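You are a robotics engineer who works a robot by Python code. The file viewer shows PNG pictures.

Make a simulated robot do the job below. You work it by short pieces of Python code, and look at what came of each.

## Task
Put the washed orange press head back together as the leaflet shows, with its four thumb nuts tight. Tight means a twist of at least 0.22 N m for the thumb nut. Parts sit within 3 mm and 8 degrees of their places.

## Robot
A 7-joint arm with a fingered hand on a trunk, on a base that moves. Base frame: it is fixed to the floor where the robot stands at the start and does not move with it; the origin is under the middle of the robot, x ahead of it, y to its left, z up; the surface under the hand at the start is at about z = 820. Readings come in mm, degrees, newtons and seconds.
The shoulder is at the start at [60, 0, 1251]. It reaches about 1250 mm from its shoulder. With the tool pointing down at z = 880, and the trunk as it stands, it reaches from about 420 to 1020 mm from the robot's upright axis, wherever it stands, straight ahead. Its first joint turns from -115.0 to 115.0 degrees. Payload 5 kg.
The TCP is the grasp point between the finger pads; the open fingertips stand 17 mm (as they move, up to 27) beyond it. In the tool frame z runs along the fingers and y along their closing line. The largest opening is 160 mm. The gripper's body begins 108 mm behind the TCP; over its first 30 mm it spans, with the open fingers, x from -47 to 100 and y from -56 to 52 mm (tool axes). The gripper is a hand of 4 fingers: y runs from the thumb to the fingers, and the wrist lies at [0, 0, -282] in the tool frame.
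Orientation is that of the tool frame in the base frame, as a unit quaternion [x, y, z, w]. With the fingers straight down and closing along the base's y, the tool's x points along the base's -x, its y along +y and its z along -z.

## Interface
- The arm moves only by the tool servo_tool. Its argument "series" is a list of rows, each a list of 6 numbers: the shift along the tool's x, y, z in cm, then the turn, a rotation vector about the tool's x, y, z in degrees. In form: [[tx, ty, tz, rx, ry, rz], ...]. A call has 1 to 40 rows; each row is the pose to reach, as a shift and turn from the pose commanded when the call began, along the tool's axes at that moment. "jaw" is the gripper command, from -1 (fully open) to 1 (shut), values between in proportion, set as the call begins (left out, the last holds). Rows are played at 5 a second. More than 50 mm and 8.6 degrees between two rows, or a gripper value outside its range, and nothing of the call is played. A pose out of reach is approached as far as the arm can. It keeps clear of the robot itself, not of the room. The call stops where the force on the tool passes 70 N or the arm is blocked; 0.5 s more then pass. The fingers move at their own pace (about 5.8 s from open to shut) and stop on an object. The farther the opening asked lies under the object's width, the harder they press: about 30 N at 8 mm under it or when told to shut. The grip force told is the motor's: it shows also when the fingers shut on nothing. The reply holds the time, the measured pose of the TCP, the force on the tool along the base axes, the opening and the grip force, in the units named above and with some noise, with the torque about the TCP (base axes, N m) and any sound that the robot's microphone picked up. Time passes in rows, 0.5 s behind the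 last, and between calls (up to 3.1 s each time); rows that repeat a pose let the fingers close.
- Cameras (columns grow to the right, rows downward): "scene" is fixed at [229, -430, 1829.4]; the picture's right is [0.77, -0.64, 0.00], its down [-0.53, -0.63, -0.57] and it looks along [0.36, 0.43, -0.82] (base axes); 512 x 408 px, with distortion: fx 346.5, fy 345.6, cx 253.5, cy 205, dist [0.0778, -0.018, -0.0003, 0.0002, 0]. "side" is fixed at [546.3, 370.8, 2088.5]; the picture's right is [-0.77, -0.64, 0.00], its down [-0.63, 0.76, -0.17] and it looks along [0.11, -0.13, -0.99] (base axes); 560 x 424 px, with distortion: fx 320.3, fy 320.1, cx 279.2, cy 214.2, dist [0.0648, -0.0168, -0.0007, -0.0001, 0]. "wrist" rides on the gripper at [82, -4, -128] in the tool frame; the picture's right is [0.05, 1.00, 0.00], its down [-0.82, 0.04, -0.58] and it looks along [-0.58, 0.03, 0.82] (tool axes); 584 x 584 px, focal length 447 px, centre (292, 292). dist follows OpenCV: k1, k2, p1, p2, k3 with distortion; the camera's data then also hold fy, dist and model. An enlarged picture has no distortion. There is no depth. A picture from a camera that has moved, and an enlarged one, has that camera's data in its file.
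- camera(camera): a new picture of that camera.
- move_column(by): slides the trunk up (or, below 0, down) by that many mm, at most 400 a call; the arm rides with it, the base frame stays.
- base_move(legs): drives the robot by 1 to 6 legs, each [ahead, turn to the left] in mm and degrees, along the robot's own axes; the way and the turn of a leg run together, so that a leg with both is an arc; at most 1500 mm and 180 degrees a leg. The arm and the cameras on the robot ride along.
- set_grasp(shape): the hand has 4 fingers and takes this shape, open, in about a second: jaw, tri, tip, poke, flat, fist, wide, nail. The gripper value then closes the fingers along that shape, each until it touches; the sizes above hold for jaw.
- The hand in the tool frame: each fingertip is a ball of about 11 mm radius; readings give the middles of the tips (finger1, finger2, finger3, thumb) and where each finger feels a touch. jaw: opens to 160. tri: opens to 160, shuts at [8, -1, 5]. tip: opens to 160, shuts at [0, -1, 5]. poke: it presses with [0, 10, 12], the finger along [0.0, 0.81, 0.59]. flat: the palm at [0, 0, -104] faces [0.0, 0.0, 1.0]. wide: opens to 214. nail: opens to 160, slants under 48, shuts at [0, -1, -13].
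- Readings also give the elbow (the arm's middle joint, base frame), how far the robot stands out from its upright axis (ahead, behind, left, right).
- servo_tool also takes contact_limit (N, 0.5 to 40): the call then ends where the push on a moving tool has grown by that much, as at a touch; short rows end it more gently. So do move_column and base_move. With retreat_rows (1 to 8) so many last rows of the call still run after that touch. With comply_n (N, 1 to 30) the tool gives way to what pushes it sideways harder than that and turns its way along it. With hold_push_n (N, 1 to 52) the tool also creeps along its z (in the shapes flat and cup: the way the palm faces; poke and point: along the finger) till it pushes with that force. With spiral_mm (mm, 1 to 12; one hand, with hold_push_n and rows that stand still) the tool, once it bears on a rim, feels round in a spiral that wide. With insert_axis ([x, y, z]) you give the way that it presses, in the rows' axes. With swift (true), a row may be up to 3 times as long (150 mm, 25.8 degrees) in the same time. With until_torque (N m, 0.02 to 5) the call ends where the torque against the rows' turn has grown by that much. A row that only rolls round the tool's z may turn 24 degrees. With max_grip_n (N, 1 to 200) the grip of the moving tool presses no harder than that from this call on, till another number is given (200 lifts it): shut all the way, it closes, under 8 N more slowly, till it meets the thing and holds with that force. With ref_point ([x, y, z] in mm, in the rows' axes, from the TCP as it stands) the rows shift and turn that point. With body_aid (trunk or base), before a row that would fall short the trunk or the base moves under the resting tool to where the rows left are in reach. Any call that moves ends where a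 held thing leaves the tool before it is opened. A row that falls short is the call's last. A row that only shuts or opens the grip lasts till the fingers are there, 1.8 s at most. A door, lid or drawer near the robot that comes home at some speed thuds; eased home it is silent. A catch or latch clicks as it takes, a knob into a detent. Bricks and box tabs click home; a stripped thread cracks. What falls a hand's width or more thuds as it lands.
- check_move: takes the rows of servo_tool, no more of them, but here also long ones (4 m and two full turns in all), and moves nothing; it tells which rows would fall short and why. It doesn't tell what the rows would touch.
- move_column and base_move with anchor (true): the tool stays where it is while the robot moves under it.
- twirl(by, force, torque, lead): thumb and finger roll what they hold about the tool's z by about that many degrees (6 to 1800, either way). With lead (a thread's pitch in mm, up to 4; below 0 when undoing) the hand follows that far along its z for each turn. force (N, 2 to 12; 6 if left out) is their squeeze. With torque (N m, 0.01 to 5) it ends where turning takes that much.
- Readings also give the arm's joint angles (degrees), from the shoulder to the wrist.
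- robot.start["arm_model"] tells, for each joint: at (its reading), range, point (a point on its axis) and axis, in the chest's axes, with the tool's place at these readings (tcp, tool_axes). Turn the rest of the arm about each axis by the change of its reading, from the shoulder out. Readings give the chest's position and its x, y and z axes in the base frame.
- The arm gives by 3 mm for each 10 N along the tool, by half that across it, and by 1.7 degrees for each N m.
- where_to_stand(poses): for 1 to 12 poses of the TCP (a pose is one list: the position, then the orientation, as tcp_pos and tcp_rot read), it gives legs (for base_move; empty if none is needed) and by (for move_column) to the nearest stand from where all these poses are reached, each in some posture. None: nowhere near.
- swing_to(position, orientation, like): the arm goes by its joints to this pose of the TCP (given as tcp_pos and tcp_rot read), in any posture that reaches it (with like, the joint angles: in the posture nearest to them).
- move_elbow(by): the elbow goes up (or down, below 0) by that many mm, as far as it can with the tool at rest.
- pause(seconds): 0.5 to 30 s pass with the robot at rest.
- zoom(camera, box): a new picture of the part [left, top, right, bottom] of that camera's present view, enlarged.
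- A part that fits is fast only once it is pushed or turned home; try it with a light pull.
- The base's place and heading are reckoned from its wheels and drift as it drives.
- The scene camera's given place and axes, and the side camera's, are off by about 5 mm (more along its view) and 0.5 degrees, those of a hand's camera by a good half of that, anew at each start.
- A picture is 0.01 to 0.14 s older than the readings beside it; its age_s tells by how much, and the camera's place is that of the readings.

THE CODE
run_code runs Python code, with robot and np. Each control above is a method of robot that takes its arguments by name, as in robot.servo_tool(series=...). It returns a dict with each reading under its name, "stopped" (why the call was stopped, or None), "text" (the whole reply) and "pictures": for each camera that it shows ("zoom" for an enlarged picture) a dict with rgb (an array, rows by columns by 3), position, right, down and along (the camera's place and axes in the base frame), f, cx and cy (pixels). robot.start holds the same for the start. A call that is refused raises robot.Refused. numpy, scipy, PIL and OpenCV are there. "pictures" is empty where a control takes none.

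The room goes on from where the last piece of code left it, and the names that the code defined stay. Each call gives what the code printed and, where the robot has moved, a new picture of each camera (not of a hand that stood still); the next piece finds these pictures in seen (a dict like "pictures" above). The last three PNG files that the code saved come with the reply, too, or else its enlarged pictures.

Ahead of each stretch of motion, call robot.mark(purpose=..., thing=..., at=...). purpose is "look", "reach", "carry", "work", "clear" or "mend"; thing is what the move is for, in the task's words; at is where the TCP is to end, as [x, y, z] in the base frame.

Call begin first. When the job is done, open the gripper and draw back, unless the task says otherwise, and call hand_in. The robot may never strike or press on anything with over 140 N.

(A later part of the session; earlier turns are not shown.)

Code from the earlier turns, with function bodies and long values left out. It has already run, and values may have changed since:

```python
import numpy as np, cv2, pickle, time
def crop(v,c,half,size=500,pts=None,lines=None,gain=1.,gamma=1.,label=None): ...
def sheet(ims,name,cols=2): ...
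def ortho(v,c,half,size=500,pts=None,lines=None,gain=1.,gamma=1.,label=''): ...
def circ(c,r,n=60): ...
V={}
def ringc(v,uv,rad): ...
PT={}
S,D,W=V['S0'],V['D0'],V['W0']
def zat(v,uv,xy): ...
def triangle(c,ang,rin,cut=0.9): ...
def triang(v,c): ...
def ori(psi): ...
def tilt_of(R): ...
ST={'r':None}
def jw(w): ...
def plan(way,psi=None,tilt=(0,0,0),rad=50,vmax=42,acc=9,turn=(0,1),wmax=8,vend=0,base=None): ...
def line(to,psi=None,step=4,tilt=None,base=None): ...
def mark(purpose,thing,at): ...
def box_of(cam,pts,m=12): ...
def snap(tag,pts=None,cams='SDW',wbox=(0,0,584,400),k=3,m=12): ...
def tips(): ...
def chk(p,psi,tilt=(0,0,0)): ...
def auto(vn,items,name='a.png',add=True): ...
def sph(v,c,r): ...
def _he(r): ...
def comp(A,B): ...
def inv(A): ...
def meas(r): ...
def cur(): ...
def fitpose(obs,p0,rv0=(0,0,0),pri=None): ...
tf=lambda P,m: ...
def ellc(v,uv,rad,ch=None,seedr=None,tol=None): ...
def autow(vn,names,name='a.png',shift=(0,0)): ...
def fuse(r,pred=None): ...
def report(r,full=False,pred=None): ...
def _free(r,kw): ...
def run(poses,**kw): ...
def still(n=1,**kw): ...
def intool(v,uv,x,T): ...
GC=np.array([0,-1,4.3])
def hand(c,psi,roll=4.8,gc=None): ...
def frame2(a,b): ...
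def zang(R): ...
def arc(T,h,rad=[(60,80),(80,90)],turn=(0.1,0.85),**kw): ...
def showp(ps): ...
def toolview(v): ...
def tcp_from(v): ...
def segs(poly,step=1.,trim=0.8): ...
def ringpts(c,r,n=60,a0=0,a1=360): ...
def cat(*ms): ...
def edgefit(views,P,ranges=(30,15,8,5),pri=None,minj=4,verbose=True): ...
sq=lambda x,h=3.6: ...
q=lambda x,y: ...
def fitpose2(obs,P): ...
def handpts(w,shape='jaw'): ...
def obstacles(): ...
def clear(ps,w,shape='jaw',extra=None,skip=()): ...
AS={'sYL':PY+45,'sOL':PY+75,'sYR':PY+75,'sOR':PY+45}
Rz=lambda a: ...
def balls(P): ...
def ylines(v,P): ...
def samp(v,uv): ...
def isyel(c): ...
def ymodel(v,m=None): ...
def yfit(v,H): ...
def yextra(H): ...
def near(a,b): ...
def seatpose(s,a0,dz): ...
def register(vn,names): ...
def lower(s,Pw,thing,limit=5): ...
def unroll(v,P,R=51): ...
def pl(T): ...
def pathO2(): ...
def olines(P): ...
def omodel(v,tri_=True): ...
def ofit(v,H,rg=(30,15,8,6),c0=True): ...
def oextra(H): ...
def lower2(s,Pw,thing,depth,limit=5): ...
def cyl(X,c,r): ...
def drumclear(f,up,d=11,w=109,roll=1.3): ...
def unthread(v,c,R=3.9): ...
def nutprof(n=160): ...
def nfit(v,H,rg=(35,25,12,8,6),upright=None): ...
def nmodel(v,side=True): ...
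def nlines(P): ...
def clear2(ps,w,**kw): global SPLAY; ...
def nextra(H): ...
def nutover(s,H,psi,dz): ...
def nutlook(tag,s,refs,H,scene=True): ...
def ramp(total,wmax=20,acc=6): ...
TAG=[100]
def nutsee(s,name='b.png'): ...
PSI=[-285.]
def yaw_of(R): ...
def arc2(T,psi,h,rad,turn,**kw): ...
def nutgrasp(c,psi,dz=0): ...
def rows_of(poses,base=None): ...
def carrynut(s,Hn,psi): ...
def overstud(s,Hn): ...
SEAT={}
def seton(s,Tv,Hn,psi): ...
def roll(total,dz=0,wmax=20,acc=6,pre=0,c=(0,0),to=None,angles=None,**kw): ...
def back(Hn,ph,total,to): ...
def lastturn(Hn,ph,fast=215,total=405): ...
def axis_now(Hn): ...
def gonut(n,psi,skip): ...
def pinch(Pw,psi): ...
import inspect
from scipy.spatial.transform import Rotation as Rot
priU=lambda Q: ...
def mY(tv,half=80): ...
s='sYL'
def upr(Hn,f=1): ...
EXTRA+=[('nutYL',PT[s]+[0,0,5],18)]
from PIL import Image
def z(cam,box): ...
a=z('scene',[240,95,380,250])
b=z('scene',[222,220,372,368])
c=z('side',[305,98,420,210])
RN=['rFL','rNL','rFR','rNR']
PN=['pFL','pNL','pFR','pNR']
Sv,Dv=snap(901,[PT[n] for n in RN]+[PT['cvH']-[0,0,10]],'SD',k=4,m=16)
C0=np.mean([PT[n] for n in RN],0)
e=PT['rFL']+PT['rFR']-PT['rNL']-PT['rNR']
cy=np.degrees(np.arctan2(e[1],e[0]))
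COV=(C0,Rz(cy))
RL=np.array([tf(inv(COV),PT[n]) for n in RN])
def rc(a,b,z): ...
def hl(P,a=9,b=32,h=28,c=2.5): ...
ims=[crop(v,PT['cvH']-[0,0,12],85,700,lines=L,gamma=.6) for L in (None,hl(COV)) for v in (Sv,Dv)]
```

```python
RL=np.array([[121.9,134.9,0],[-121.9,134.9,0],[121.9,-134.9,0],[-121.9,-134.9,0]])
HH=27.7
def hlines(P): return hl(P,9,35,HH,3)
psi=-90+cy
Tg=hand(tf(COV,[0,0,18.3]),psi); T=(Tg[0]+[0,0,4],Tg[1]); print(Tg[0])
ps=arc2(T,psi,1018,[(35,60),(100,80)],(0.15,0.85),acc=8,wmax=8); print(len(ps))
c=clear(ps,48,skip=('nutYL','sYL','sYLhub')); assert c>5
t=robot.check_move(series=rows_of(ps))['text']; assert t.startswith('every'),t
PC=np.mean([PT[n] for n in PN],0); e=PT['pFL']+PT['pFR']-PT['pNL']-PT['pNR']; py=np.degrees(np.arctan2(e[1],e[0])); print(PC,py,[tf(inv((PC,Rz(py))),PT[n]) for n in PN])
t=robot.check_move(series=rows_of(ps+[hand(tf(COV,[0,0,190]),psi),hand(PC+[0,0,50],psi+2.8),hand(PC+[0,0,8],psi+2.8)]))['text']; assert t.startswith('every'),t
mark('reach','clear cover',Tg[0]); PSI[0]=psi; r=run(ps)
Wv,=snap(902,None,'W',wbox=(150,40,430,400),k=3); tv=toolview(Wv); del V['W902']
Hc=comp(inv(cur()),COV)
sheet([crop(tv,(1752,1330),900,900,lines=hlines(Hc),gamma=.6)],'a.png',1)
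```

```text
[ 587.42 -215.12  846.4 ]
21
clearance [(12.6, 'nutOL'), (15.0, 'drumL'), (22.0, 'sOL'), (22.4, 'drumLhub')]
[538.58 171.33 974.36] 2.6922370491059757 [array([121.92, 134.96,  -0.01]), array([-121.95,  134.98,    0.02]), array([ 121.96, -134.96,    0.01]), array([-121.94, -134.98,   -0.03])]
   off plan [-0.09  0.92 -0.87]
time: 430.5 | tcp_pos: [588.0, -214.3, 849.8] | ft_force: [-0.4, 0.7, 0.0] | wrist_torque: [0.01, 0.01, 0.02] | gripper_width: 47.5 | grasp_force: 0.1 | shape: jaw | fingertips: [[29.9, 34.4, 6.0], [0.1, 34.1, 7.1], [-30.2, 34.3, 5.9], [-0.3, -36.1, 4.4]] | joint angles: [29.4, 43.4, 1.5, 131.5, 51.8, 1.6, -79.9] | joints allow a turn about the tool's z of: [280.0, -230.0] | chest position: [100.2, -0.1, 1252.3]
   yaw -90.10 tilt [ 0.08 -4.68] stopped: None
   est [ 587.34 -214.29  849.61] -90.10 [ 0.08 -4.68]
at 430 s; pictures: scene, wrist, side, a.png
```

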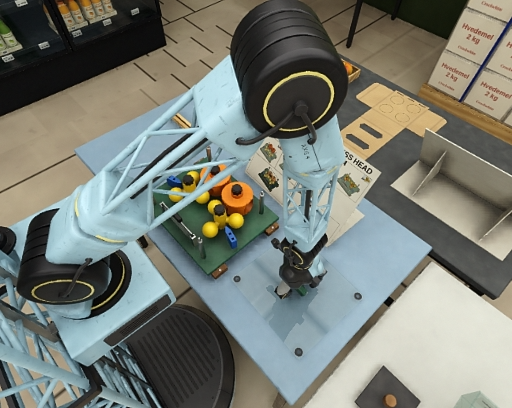

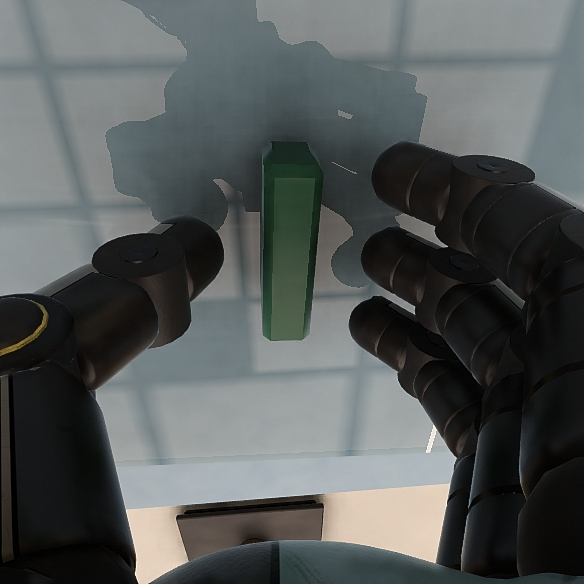

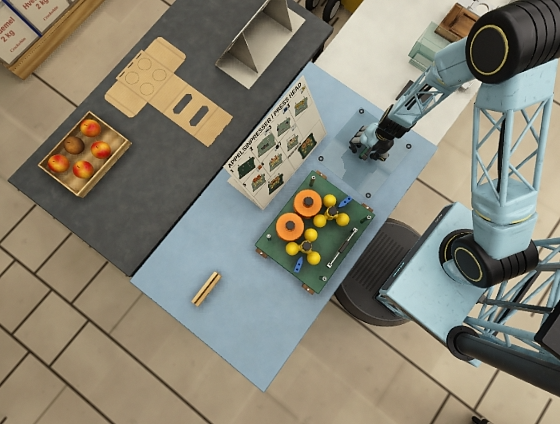

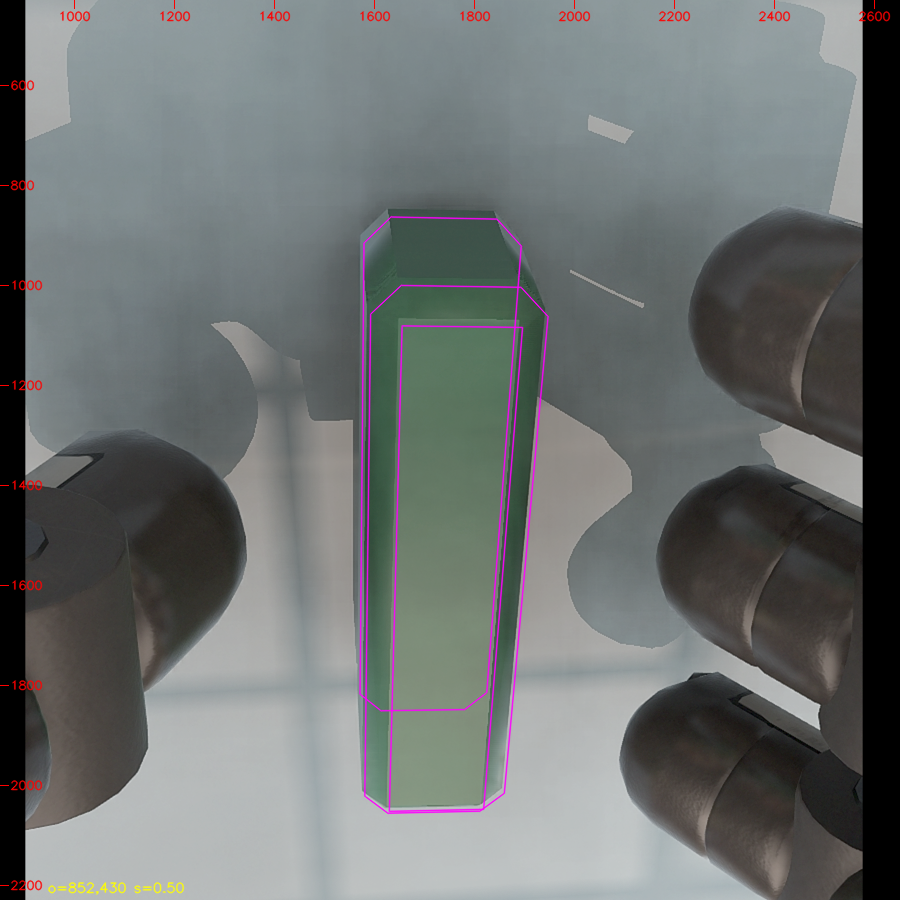

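```python
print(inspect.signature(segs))
def sg(a,b,n=30):
    a=np.array(a,float); b=np.array(b,float); t=np.linspace(.08,.92,n)[:,None]; d=(b-a)/np.linalg.norm(b-a); return (a+(b-a)*t,np.tile(d,(n,1)))
HM=cat(sg([6,32,HH],[-6,32,HH],20),sg([6,-32,HH],[-6,-32,HH],10),sg([6,32,HH],[6,-32,HH]),sg([-6,32,HH],[-6,-32,HH]),sg([9,32,HH-3],[9,-32,HH-3]),sg([6,35,3],[-6,35,3],15),sg([-9,32,3],[-9,-20,3],20),sg([-9,32,3],[-6,35,3],6))
pri=lambda Q:(Q[1]*Hc[1].inv()).as_rotvec(degrees=True)/0.1
Hf=edgefit([(tv,HM)],Hc,(20,12,8,6),minj=0.7,pri=pri); Pf=comp(cur(),Hf); print(Pf[0]-COV[0],Pf[1].as_euler('xyz',degrees=True),'grip centre in tool',tf(Hf,[0,0,18.3]))
sheet([crop(tv,(1752,1450),650,900,lines=hlines(Hf),gamma=.6)],'a.png',1)
```

```text
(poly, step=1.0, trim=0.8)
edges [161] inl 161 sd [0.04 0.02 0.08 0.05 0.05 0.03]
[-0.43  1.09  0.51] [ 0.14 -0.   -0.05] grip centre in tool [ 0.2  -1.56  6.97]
at 430 s; pictures: a.png
```

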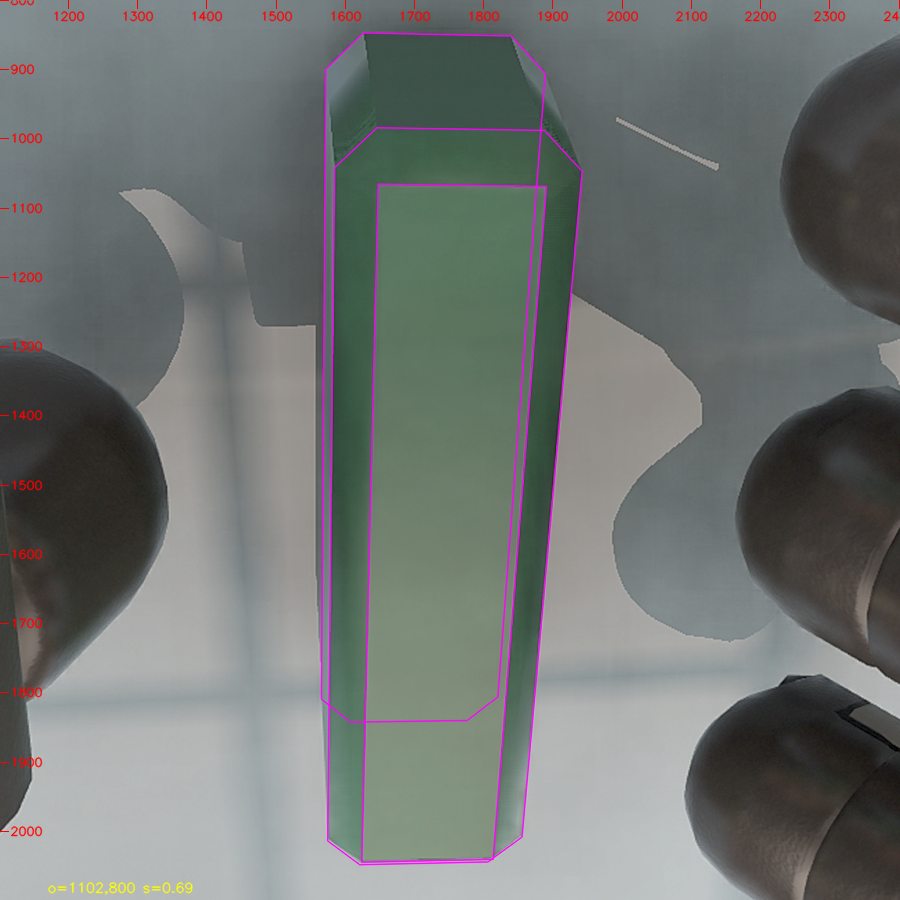

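```python
Tg=(cur()[0]+[-0.3,0.1,-2.8],cur()[1])
r=run([Tg]*9,jaw=jw(6),max_grip_n=28)
def hsee(H0,name='a.png'):
    TAG[0]+=1; Wv,=snap(TAG[0],None,'W',wbox=(190,110,400,380),k=3); tv=toolview(Wv); del V['W%d'%TAG[0]]
    HM2=cat(sg([6,32,HH],[-6,32,HH],20),sg([6,-32,HH],[-6,-32,HH],10),sg([6,32,HH],[6,-32,HH]),sg([-6,32,HH],[-6,-32,HH]),sg([9,32,HH-3],[9,-32,HH-3]),sg([6,35,3],[-6,35,3],15),sg([-9,32,3],[-9,15,3],10),sg([-9,32,3],[-6,35,3],6),sg([6,35,3],[6,35,12],6))
    g=cv2.GaussianBlur(np.log(tv.rgb[700:2250,1200:2400].astype(np.float32)+8),(0,0),3); G=np.minimum(np.sqrt((cv2.Sobel(g,-1,1,0)**2+cv2.Sobel(g,-1,0,1)**2).mean(2)),0.12); G=cv2.GaussianBlur(G,(0,0),4)
    best=(-1,None)
    for dx in np.arange(-4,4.1,.4):
        for dy in np.arange(-1.5,1.6,.5):
            for ro in (-3,-1.5,0,1.5,3):
                c=np.array([0,0,18.3]); R=Rot.from_euler('y',ro,degrees=True); P=comp(H0,(c-R.apply(c)+[dx,dy,0],R)); uv=tv.proj(tf(P,HM2[0]))-[1200,700]
                sc=G[uv[:,1].astype(int),uv[:,0].astype(int)].mean()
                if sc>best[0]: best=(sc,P)
    H=edgefit([(tv,HM2)],best[1],(14,10,8,6),minj=0.5); P=comp(cur(),H)
    print('handle: grip centre in tool',tf(H,[0,0,18.3]),'cover',P[0],P[1].as_euler('xyz',degrees=True))
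    sheet([crop(tv,(1770,1470),680,800,lines=hlines(H),gamma=.6)],name,1); return H
Hf=hsee(comp(inv(cur()),Pf))
```

```text
off plan [ 1.22 -0.58 -0.24]
time: 433.0 | tcp_pos: [588.8, -214.7, 846.6] | ft_force: [-0.1, 0.4, 0.1] | mean force: [-0.01, -0.04, -0.09] | wrist_torque: [0.0, -0.01, -0.02] | gripper_width: 13.5 | grasp_force: 28.0 | shape: jaw | fingertips: [[29.3, 16.8, 5.3], [-0.5, 16.2, 6.4], [-30.4, 15.8, 6.9], [0.6, -19.4, 4.1]] | touch: [[29.7, 7.8, 4.6], [0.5, 7.6, 6.2], [-29.9, 8.3, 4.6], [-0.2, -10.2, 3.6]] | joint angles: [30.1, 43.7, 2.2, 131.5, 51.7, 1.1, -80.0] | joints allow a turn about the tool's z of: [360.0, -300.0] | chest position: [100.4, 0.0, 1252.3]
   yaw -90.10 tilt [ 0.05 -4.7 ] stopped: None
   est [ 587.67 -214.48  846.68] -90.10 [ 0.05 -4.7 ]
edges [157] inl 155 sd [0.04 0.03 0.07 0.08 0.05 0.03]
handle: grip centre in tool [-0.13 -0.86  3.8 ] cover [ 587.01 -214.57  824.52] [ 0.11  0.35 -0.05]
at 433 s; pictures: scene, wrist, side, a.png
```

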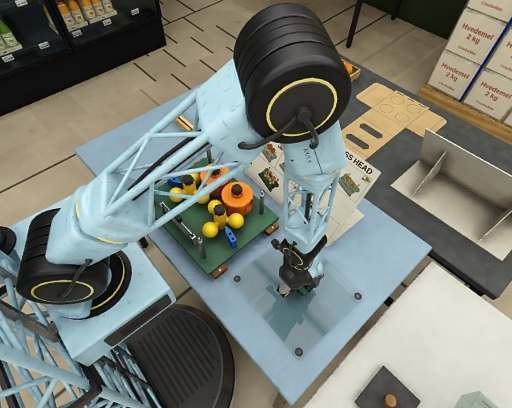

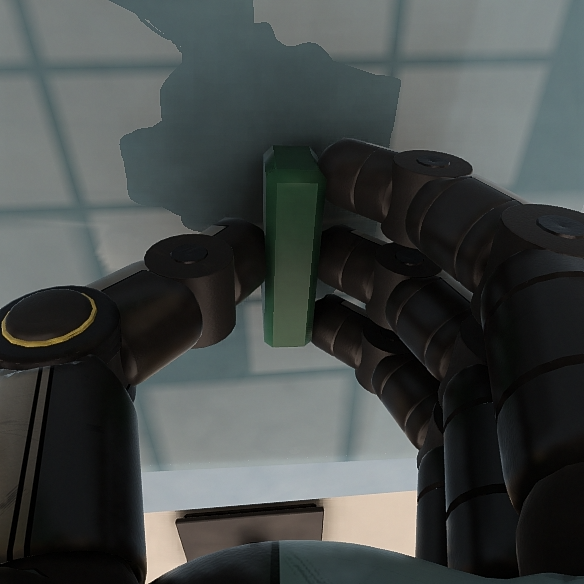

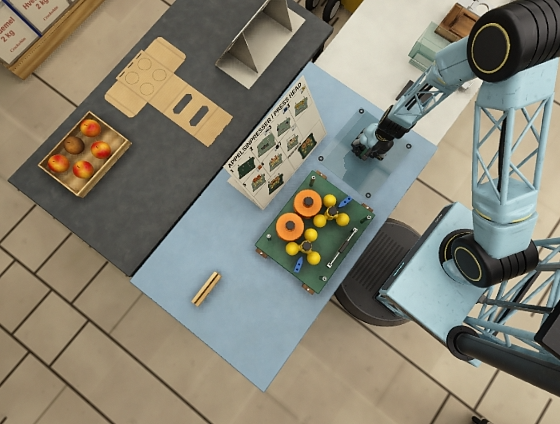

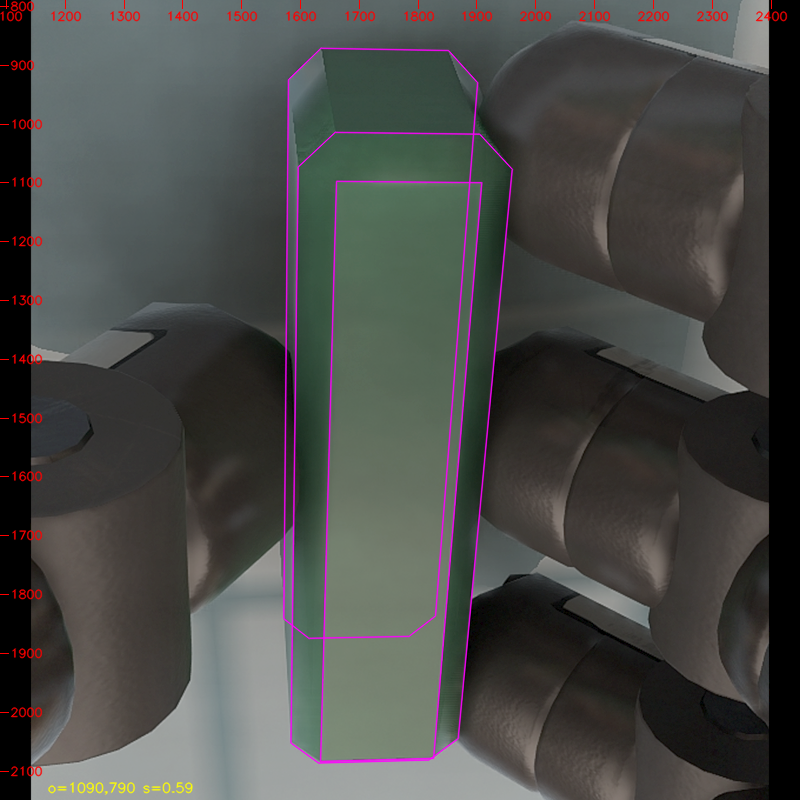

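```python
Hcv=comp(inv(cur()),(comp(cur(),Hf)[0],Rz(-0.05)))
gx,gy=np.meshgrid(np.linspace(-136,136,35),np.linspace(-149,149,38)); CP=np.c_[gx.ravel(),gy.ravel(),np.full(gx.size,-2.)]
cext=lambda H:np.c_[tf(H,CP),np.full(len(CP),2.)]
T=comp((PC+[0,0,4+16],Rz(py)),inv(Hcv)); psi=-90.1+py+0.05; print(T[0],yaw_of(T[1]),tilt_of(T[1]))
ps=arc2(T,psi,1048,[(110,70),(70,30)],(0.2,0.85),acc=5,vmax=34); print(len(ps))
c=clear(ps,18,extra=cext(Hcv)); assert c>12
print(np.array([tf(comp(p,Hcv),[0,149,-4]) for p in ps]).round(0).tolist())
t=robot.check_move(series=rows_of(ps))['text']; assert t.startswith('every'),t
mark('carry','clear cover',T[0]-[0,0,28]); PSI[0]=psi; r=run(ps)
Hf=hsee(Hcv)
Pc=comp(cur(),Hf)
TAG[0]+=1; t=TAG[0]; Sv,Dv=snap(t,[PT[n]+[0,0,10] for n in PN],'SD',k=4,m=14); del V['S%d'%t],V['D%d'%t]
sheet([crop(v,PT[n]+[0,0,10],55,400,lines=[tf(Pc,circ(q,11)),circ(PT[n],2)]) for v in (Sv,Dv) for n,q in zip(PN,RL)],'b.png',4)
```

```text
[ 539.24  171.45 1016.52] -87.35598458783413 [ 0.27 -4.69 -0.  ]
24
clearance [(16.0, 'pFL'), (16.0, 'pFR'), (16.0, 'pNL'), (16.0, 'pNR')]
[[587.0, -66.0, 824.0], [587.0, -66.0, 832.0], [587.0, -66.0, 845.0], [587.0, -66.0, 863.0], [587.0, -66.0, 885.0], [587.0, -66.0, 911.0], [587.0, -64.0, 943.0], [586.0, -57.0, 975.0], [583.0, -41.0, 1003.0], [579.0, -14.0, 1020.0], [574.0, 19.0, 1022.0], [569.0, 51.0, 1022.0], [564.0, 84.0, 1022.0], [560.0, 116.0, 1022.0], [555.0, 149.0, 1022.0], [550.0, 181.0, 1022.0], [545.0, 214.0, 1022.0], [541.0, 245.0, 1022.0], [538.0, 272.0, 1021.0], [535.0, 293.0, 1018.0], [533.0, 309.0, 1011.0], [532.0, 318.0, 1002.0], [532.0, 320.0, 994.0], [532.0, 320.0, 990.0]]
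   off plan [-1.05  0.67  1.41]
time: 438.4 | tcp_pos: [539.0, 172.3, 1017.9] | ft_force: [1.1, 0.2, -4.0] | wrist_torque: [-0.02, 0.0, 0.01] | gripper_width: 13.2 | grasp_force: 26.6 | shape: jaw | fingertips: [[29.3, 16.8, 5.3], [-0.5, 16.2, 6.4], [-30.4, 15.8, 6.9], [0.6, -19.4, 4.1]] | touch: [[29.4, 7.5, 5.3], [0.2, 7.9, 5.8], [-30.4, 8.5, 4.9], [0.1, -9.6, 5.5]] | joint angles: [-54.6, 20.4, -31.9, 141.9, 29.3, 18.4, -5.4] | joints allow a turn about the tool's z of: [220.0, -260.0] | chest position: [100.4, 0.4, 1252.4]
   yaw -87.44 tilt [ 0.22 -4.68] stopped: None
   est [ 538.32  172.03 1017.75] -87.44 [ 0.22 -4.68]
edges [157] inl 155 sd [0.05 0.03 0.08 0.08 0.05 0.03]
handle: grip centre in tool [-0.13 -0.68  4.  ] cover [537.87 171.93 995.41] [0.14 0.31 2.64]
at 438 s; pictures: scene, wrist, side, a.png, b.png
```

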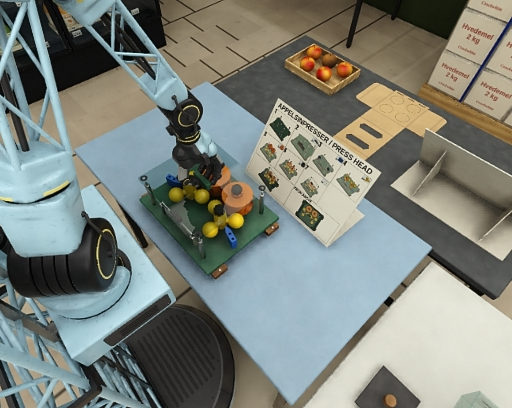

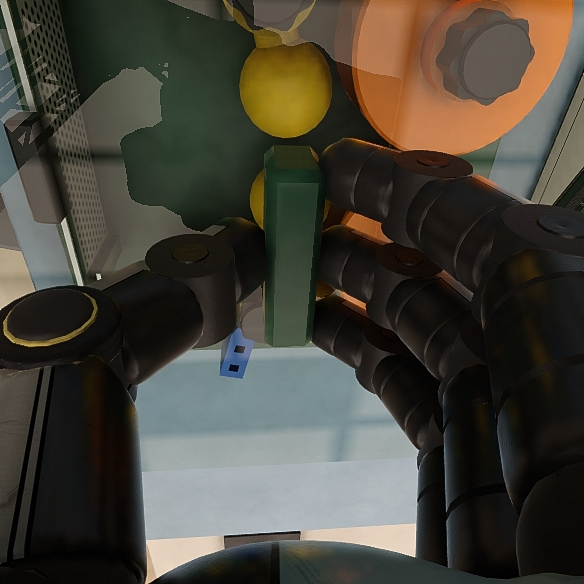

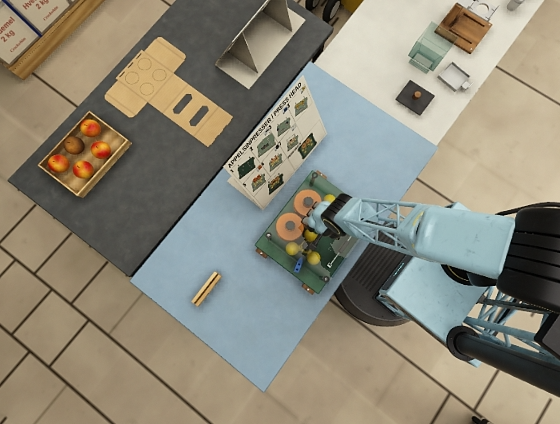

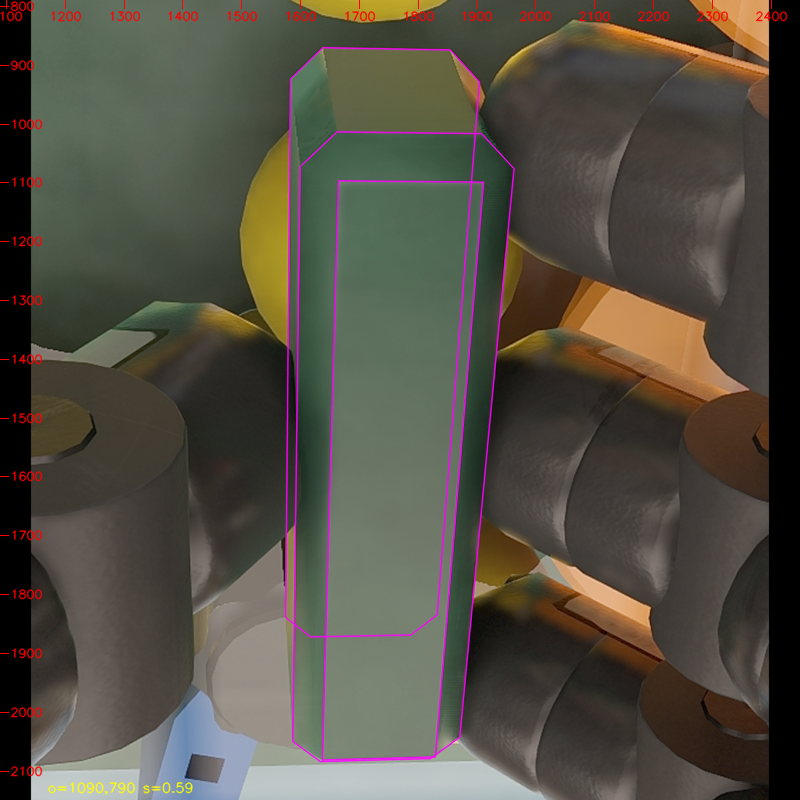

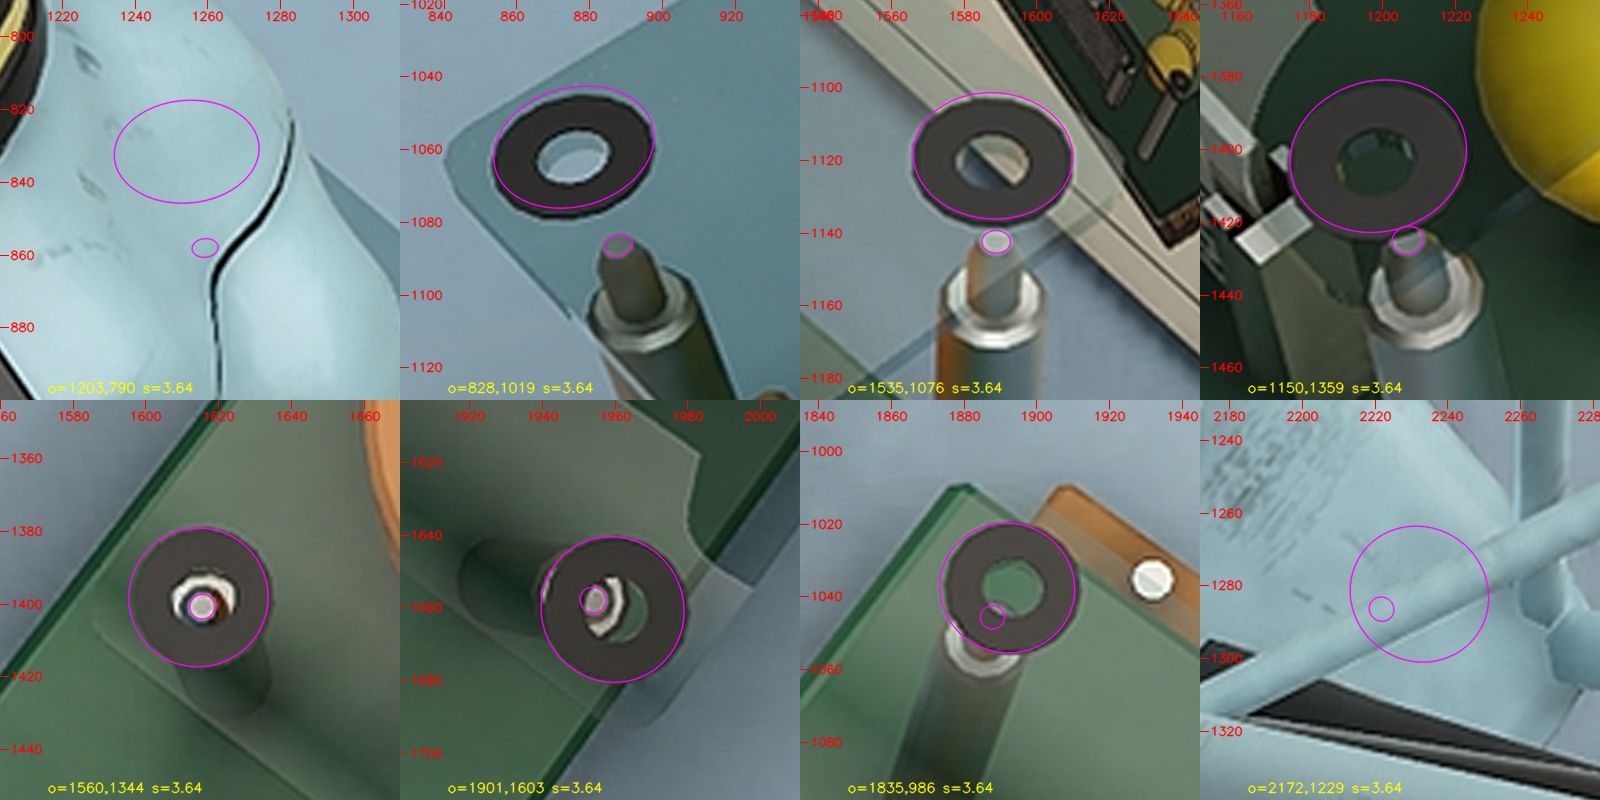

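```python
def covfit(Sv,Dv,P,si=(1,2,3),di=(0,1,2)):
    m=lambda ids:cat(*[ringpts(RL[i],11,48) for i in ids])
    P=edgefit([(Sv,m(si)),(Dv,m(di))],P,(20,14,10,8),minj=1)
    print('cover-pins',P[0]-PC,P[1].as_euler('xyz',degrees=True)-[0,0,py]); print(np.array([tf(P,q)-PT[n] for n,q in zip(PN,RL)]))
    sheet([crop(v,(tf(P,q)+PT[n])/2,45,400,lines=[tf(P,circ(q,11)),circ(PT[n],2)]) for v in (Sv,Dv) for n,q in zip(PN,RL)],'b.png',4)
    return P
Pv=covfit(Sv,Dv,Pc)
```

```text
edges [144, 144] inl 209 sd [0.03 0.03 0.07 0.03 0.03 0.01]
cover-pins [-1.39  0.09 20.31] [-0.02  0.29 -0.07]
[[-1.23 -0.12 19.63]
 [-1.18  0.17 20.86]
 [-1.62 -0.01 19.73]
 [-1.53  0.31 21.02]]
at 438 s; pictures: b.png
```

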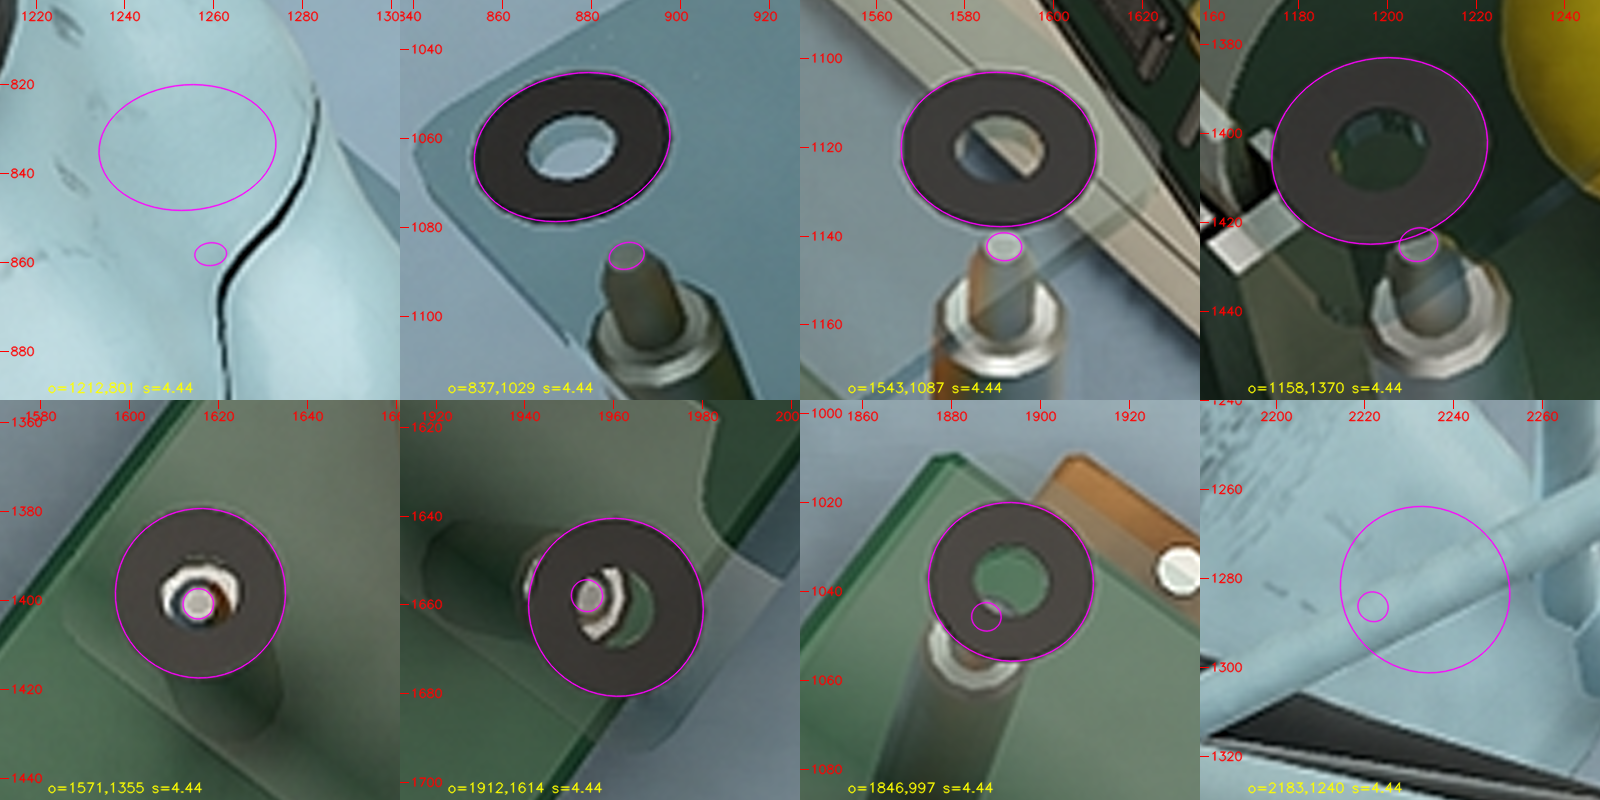

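```python
Hv=comp(inv(cur()),Pv); z0=Pv[0][2]-PC[2]
ps=[comp((PC+[0,0,z0-d],Rz(py)),inv(Hv)) for d in [2,5.5,9.5,13,16,18.5,21,23.5,25.7,27.4,28.7,29.7,30.5,31.3,32]]
r=run(ps,contact_limit=4.5)
Pc=comp(cur(),Hv)
TAG[0]+=1; t=TAG[0]; Sv,Dv=snap(t,[PT[n]-[0,0,4] for n in PN],'SD',k=4,m=14); del V['S%d'%t],V['D%d'%t]
Pv=covfit(Sv,Dv,Pc)
```

```text
time: 441.8 | tcp_pos: [540.1, 172.0, 987.9] | ft_force: [-0.9, -0.2, -2.1] | wrist_torque: [0.03, 0.01, -0.05] | gripper_width: 13.2 | grasp_force: 27.1 | shape: jaw | fingertips: [[29.3, 16.8, 5.3], [-0.5, 16.2, 6.4], [-30.4, 15.8, 6.9], [0.6, -19.4, 4.1]] | touch: [[30.1, 7.7, 5.7], [0.4, 7.5, 6.2], [-30.8, 7.6, 5.1], [-0.1, -10.1, 5.2]] | joint angles: [-48.0, 23.6, -24.6, 142.2, 34.1, 13.7, -10.2] | joints allow a turn about the tool's z of: [220.0, -260.0] | chest position: [100.3, 0.3, 1252.3] | stopped in row 15: the force on the tool changed by as much as was asked; the commanded pose now lies on the row's line, as far along as the tool got
   yaw -87.15 tilt [ 0.27 -5.04] stopped: stopped in row 15: the force on the tool changed by as much as was asked; the commanded pose now lies on the row's line, as far along as the tool got
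   est [540.29 172.09 988.09] -87.15 [ 0.27 -5.04]
edges [142, 144] inl 205 sd [0.03 0.03 0.08 0.03 0.04 0.01]
cover-pins [ 0.59  0.12 -8.57] [ 0.02 -0.02  0.08]
[[ 0.38  0.21 -8.48]
 [ 0.46 -0.13 -8.59]
 [ 0.7   0.36 -8.59]
 [ 0.81  0.05 -8.62]]
at 442 s; pictures: scene, wrist, side, b.png
```

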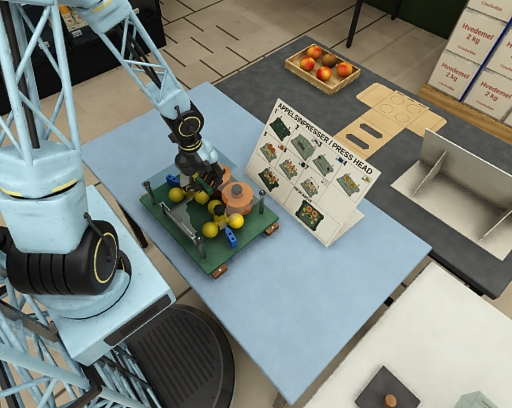

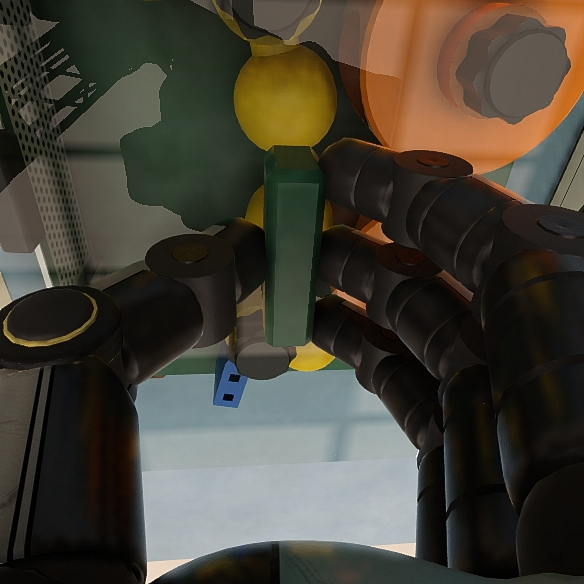

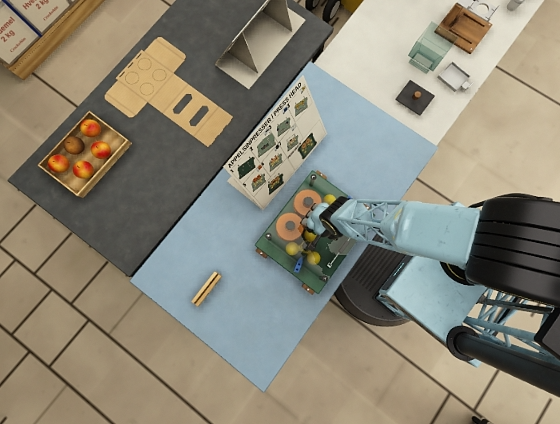

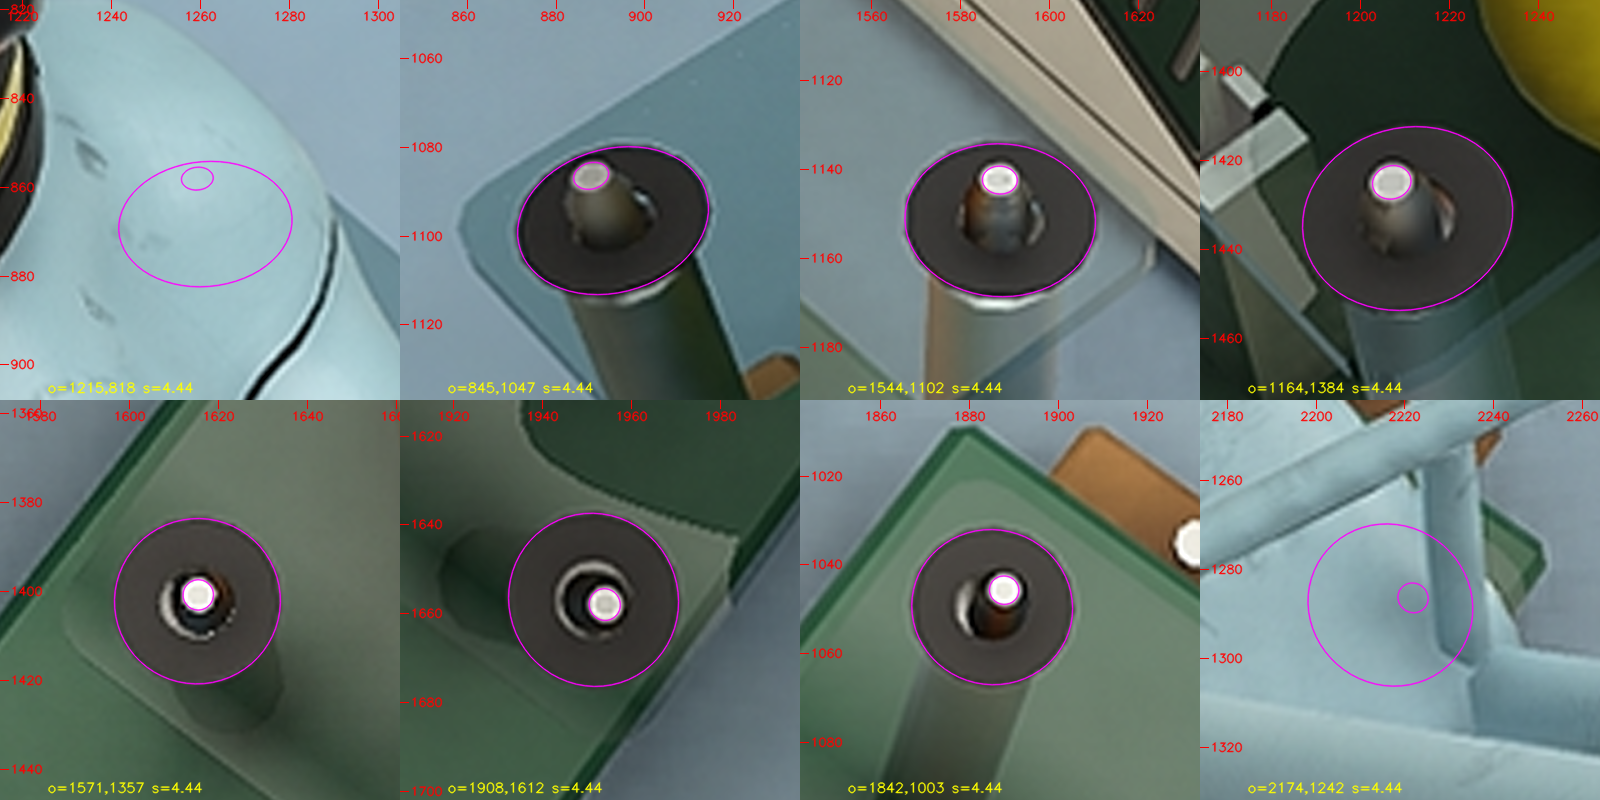

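```python
p=cur()[0]; end=np.array([p[0],p[1],1160.])
mark('clear','clear cover',end); ST['var']=5
r=still(1,jaw=jw(36))
ps=plan([end],yaw_of(cur()[1]),(0,0,0),acc=8,vmax=36,turn=(0.3,1)); print(len(ps))
t=robot.check_move(series=rows_of(ps))['text']; print(t[:300]); assert t.startswith('every')
r=run(ps,jaw=jw(85))
```

```text
off plan [-0.4  -0.28 -0.02]
time: 443.2 | tcp_pos: [539.7, 171.7, 987.9] | ft_force: [-0.4, -0.8, 0.1] | mean force: [0.15, 0.22, 0.12] | wrist_torque: [0.0, 0.03, -0.03] | gripper_width: 36.6 | grasp_force: 0.0 | shape: jaw | fingertips: [[30.7, 27.6, 6.5], [-0.4, 29.2, 5.9], [-30.3, 28.3, 5.7], [-0.8, -30.9, 3.3]] | joint angles: [-48.1, 23.6, -24.6, 142.3, 34.1, 13.6, -10.2] | joints allow a turn about the tool's z of: [220.0, -260.0] | chest position: [100.2, 0.3, 1252.4]
   yaw -87.13 tilt [ 0.18 -5.05] stopped: None
   est [539.91 171.82 988.07] -87.13 [ 0.18 -5.05]
10
every row is in reach
fingertips at the last pose, as now bent (base frame): [[567.0, 203.0, 1154.0], [569.0, 174.0, 1154.0], [570.0, 143.0, 1154.0], [509.0, 171.0, 1156.0]]
   off plan [-0.28 -0.16 -0.66]
time: 446.0 | tcp_pos: [540.1, 171.7, 1159.6] | ft_force: [-0.4, -1.4, 0.3] | wrist_torque: [0.03, 0.04, -0.01] | gripper_width: 84.5 | grasp_force: 0.1 | shape: jaw | fingertips: [[30.8, 53.3, 6.2], [-0.4, 53.1, 6.7], [-29.6, 52.4, 5.5], [-0.4, -54.6, 4.2]] | joint angles: [-68.6, 4.5, -45.8, 133.7, 4.6, 43.4, 16.7] | joints allow a turn about the tool's z of: [170.0, -190.0] | chest position: [100.2, 0.3, 1252.4]
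   yaw -87.16 tilt [-0.08  0.01] stopped: None
   est [ 540.1   171.98 1159.55] -87.16 [-0.08  0.01]
at 446 s; pictures: scene, wrist, side, 1438_zoom.png, 1441_zoom.png
```

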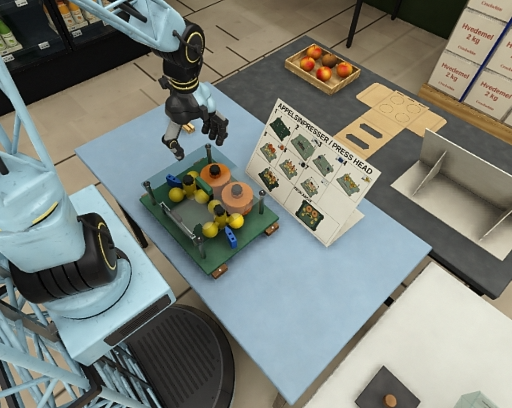

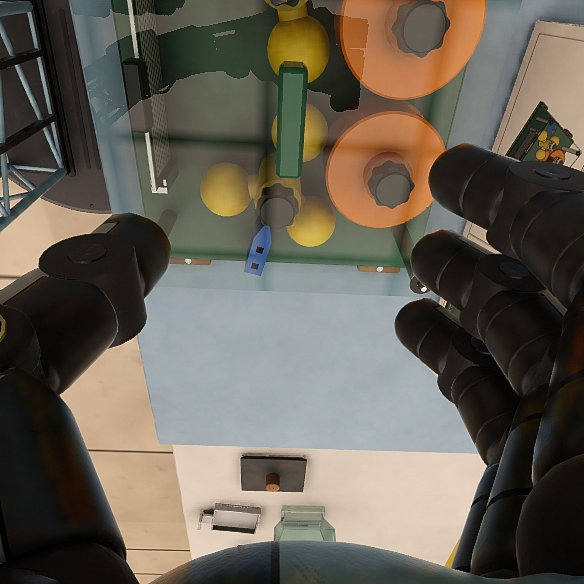

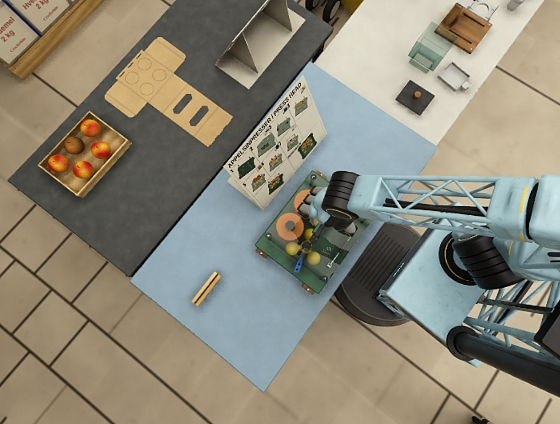

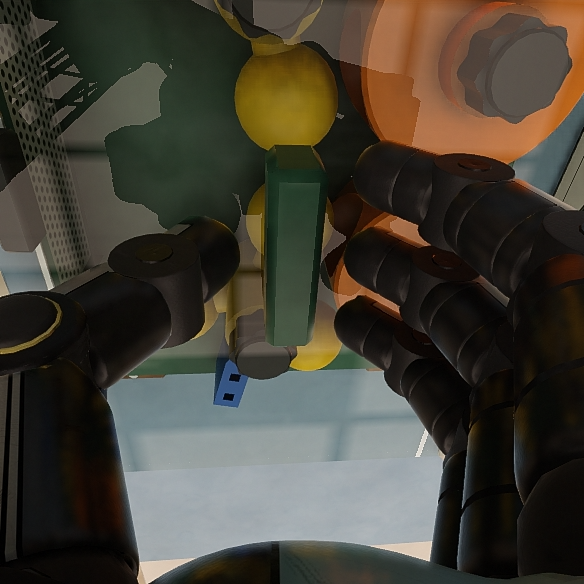

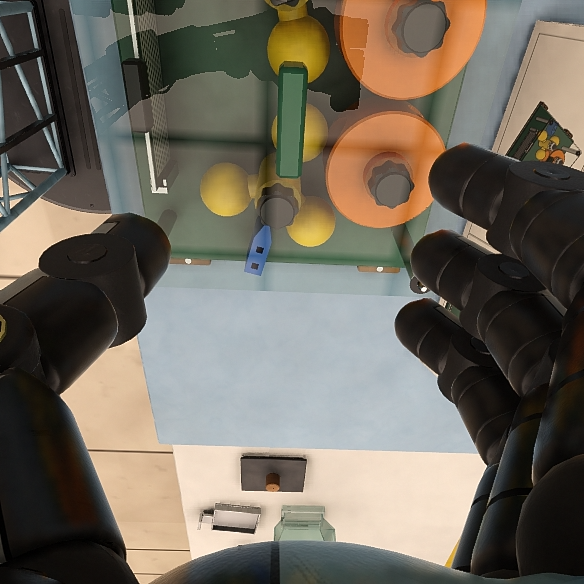

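```python
pts=[PT[n]-[0,0,4] for n in PN]+[np.array([x,y,900.]) for x in (420,490,560,630,680) for y in (20,95,170,245,320)]+[np.array([718,610,830.])]
Sv,Dv=snap(990,pts,'SD',k=3,m=22); del V['S990'],V['D990']
Pv=covfit(Sv,Dv,Pv,si=(0,1,2,3),di=(0,1,2))
upz=lambda Q:np.cross(Q[1].apply([0,0,1]),[0,0,1])/np.radians(0.1)
L=[]
for s_ in ('sYL','sYR'):
    def m(P):
        M,Tn=ymodel(Sv)(P); k=M[:,2]<-5; return (M[k],Tn[k])
    P0=SEAT[s_]; P=edgefit([(Sv,m)],P0,(20,14,10),minj=1,pri=lambda Q:np.r_[upz(Q),(Q[0][2]-P0[0][2])/0.1]); print(s_,P[0]-PT[s_]+[0,0,15.4],'yaw off nominal %.1f'%((zang(P[1])-AS[s_]+60)%120-60)); L+=ylines(Sv,P)[:3]
for s_ in ('sOL','sOR'): L+=olines(seatpose(s_,0,-87.4))
for s_ in ('sOL','sOR','sYL','sYR'): L+=[circ(PT[s_]+[0,0,5],13)]
c=np.array([539,171,915.])
sheet([crop(Sv,c,430,900,gamma=.75),crop(Sv,c,430,900,gamma=.75,lines=L)],'a.png',2)
sheet([crop(v,np.array([718,610,830.]),130,400) for v in (S,Sv,D,Dv)],'c.png',4)
```

```text
edges [188, 144] inl 218 sd [0.03 0.03 0.07 0.03 0.03 0.01]
cover-pins [ 0.57  0.04 -8.65] [0.01 0.04 0.08]
[[ 0.35  0.14 -8.72]
 [ 0.43 -0.22 -8.56]
 [ 0.69  0.28 -8.77]
 [ 0.8  -0.04 -8.55]]
edges [61] inl 59 sd [0.1  0.12 0.1  0.08 0.1  0.07]
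sYL [ 0.32 -0.56 -0.01] yaw off nominal -1.6
edges [104] inl 97 sd [0.08 0.08 0.1  0.08 0.08 0.05]
sYR [-0.15 -0.14 -0.05] yaw off nominal -4.7
at 446 s; pictures: b.png, a.png, c.png
```

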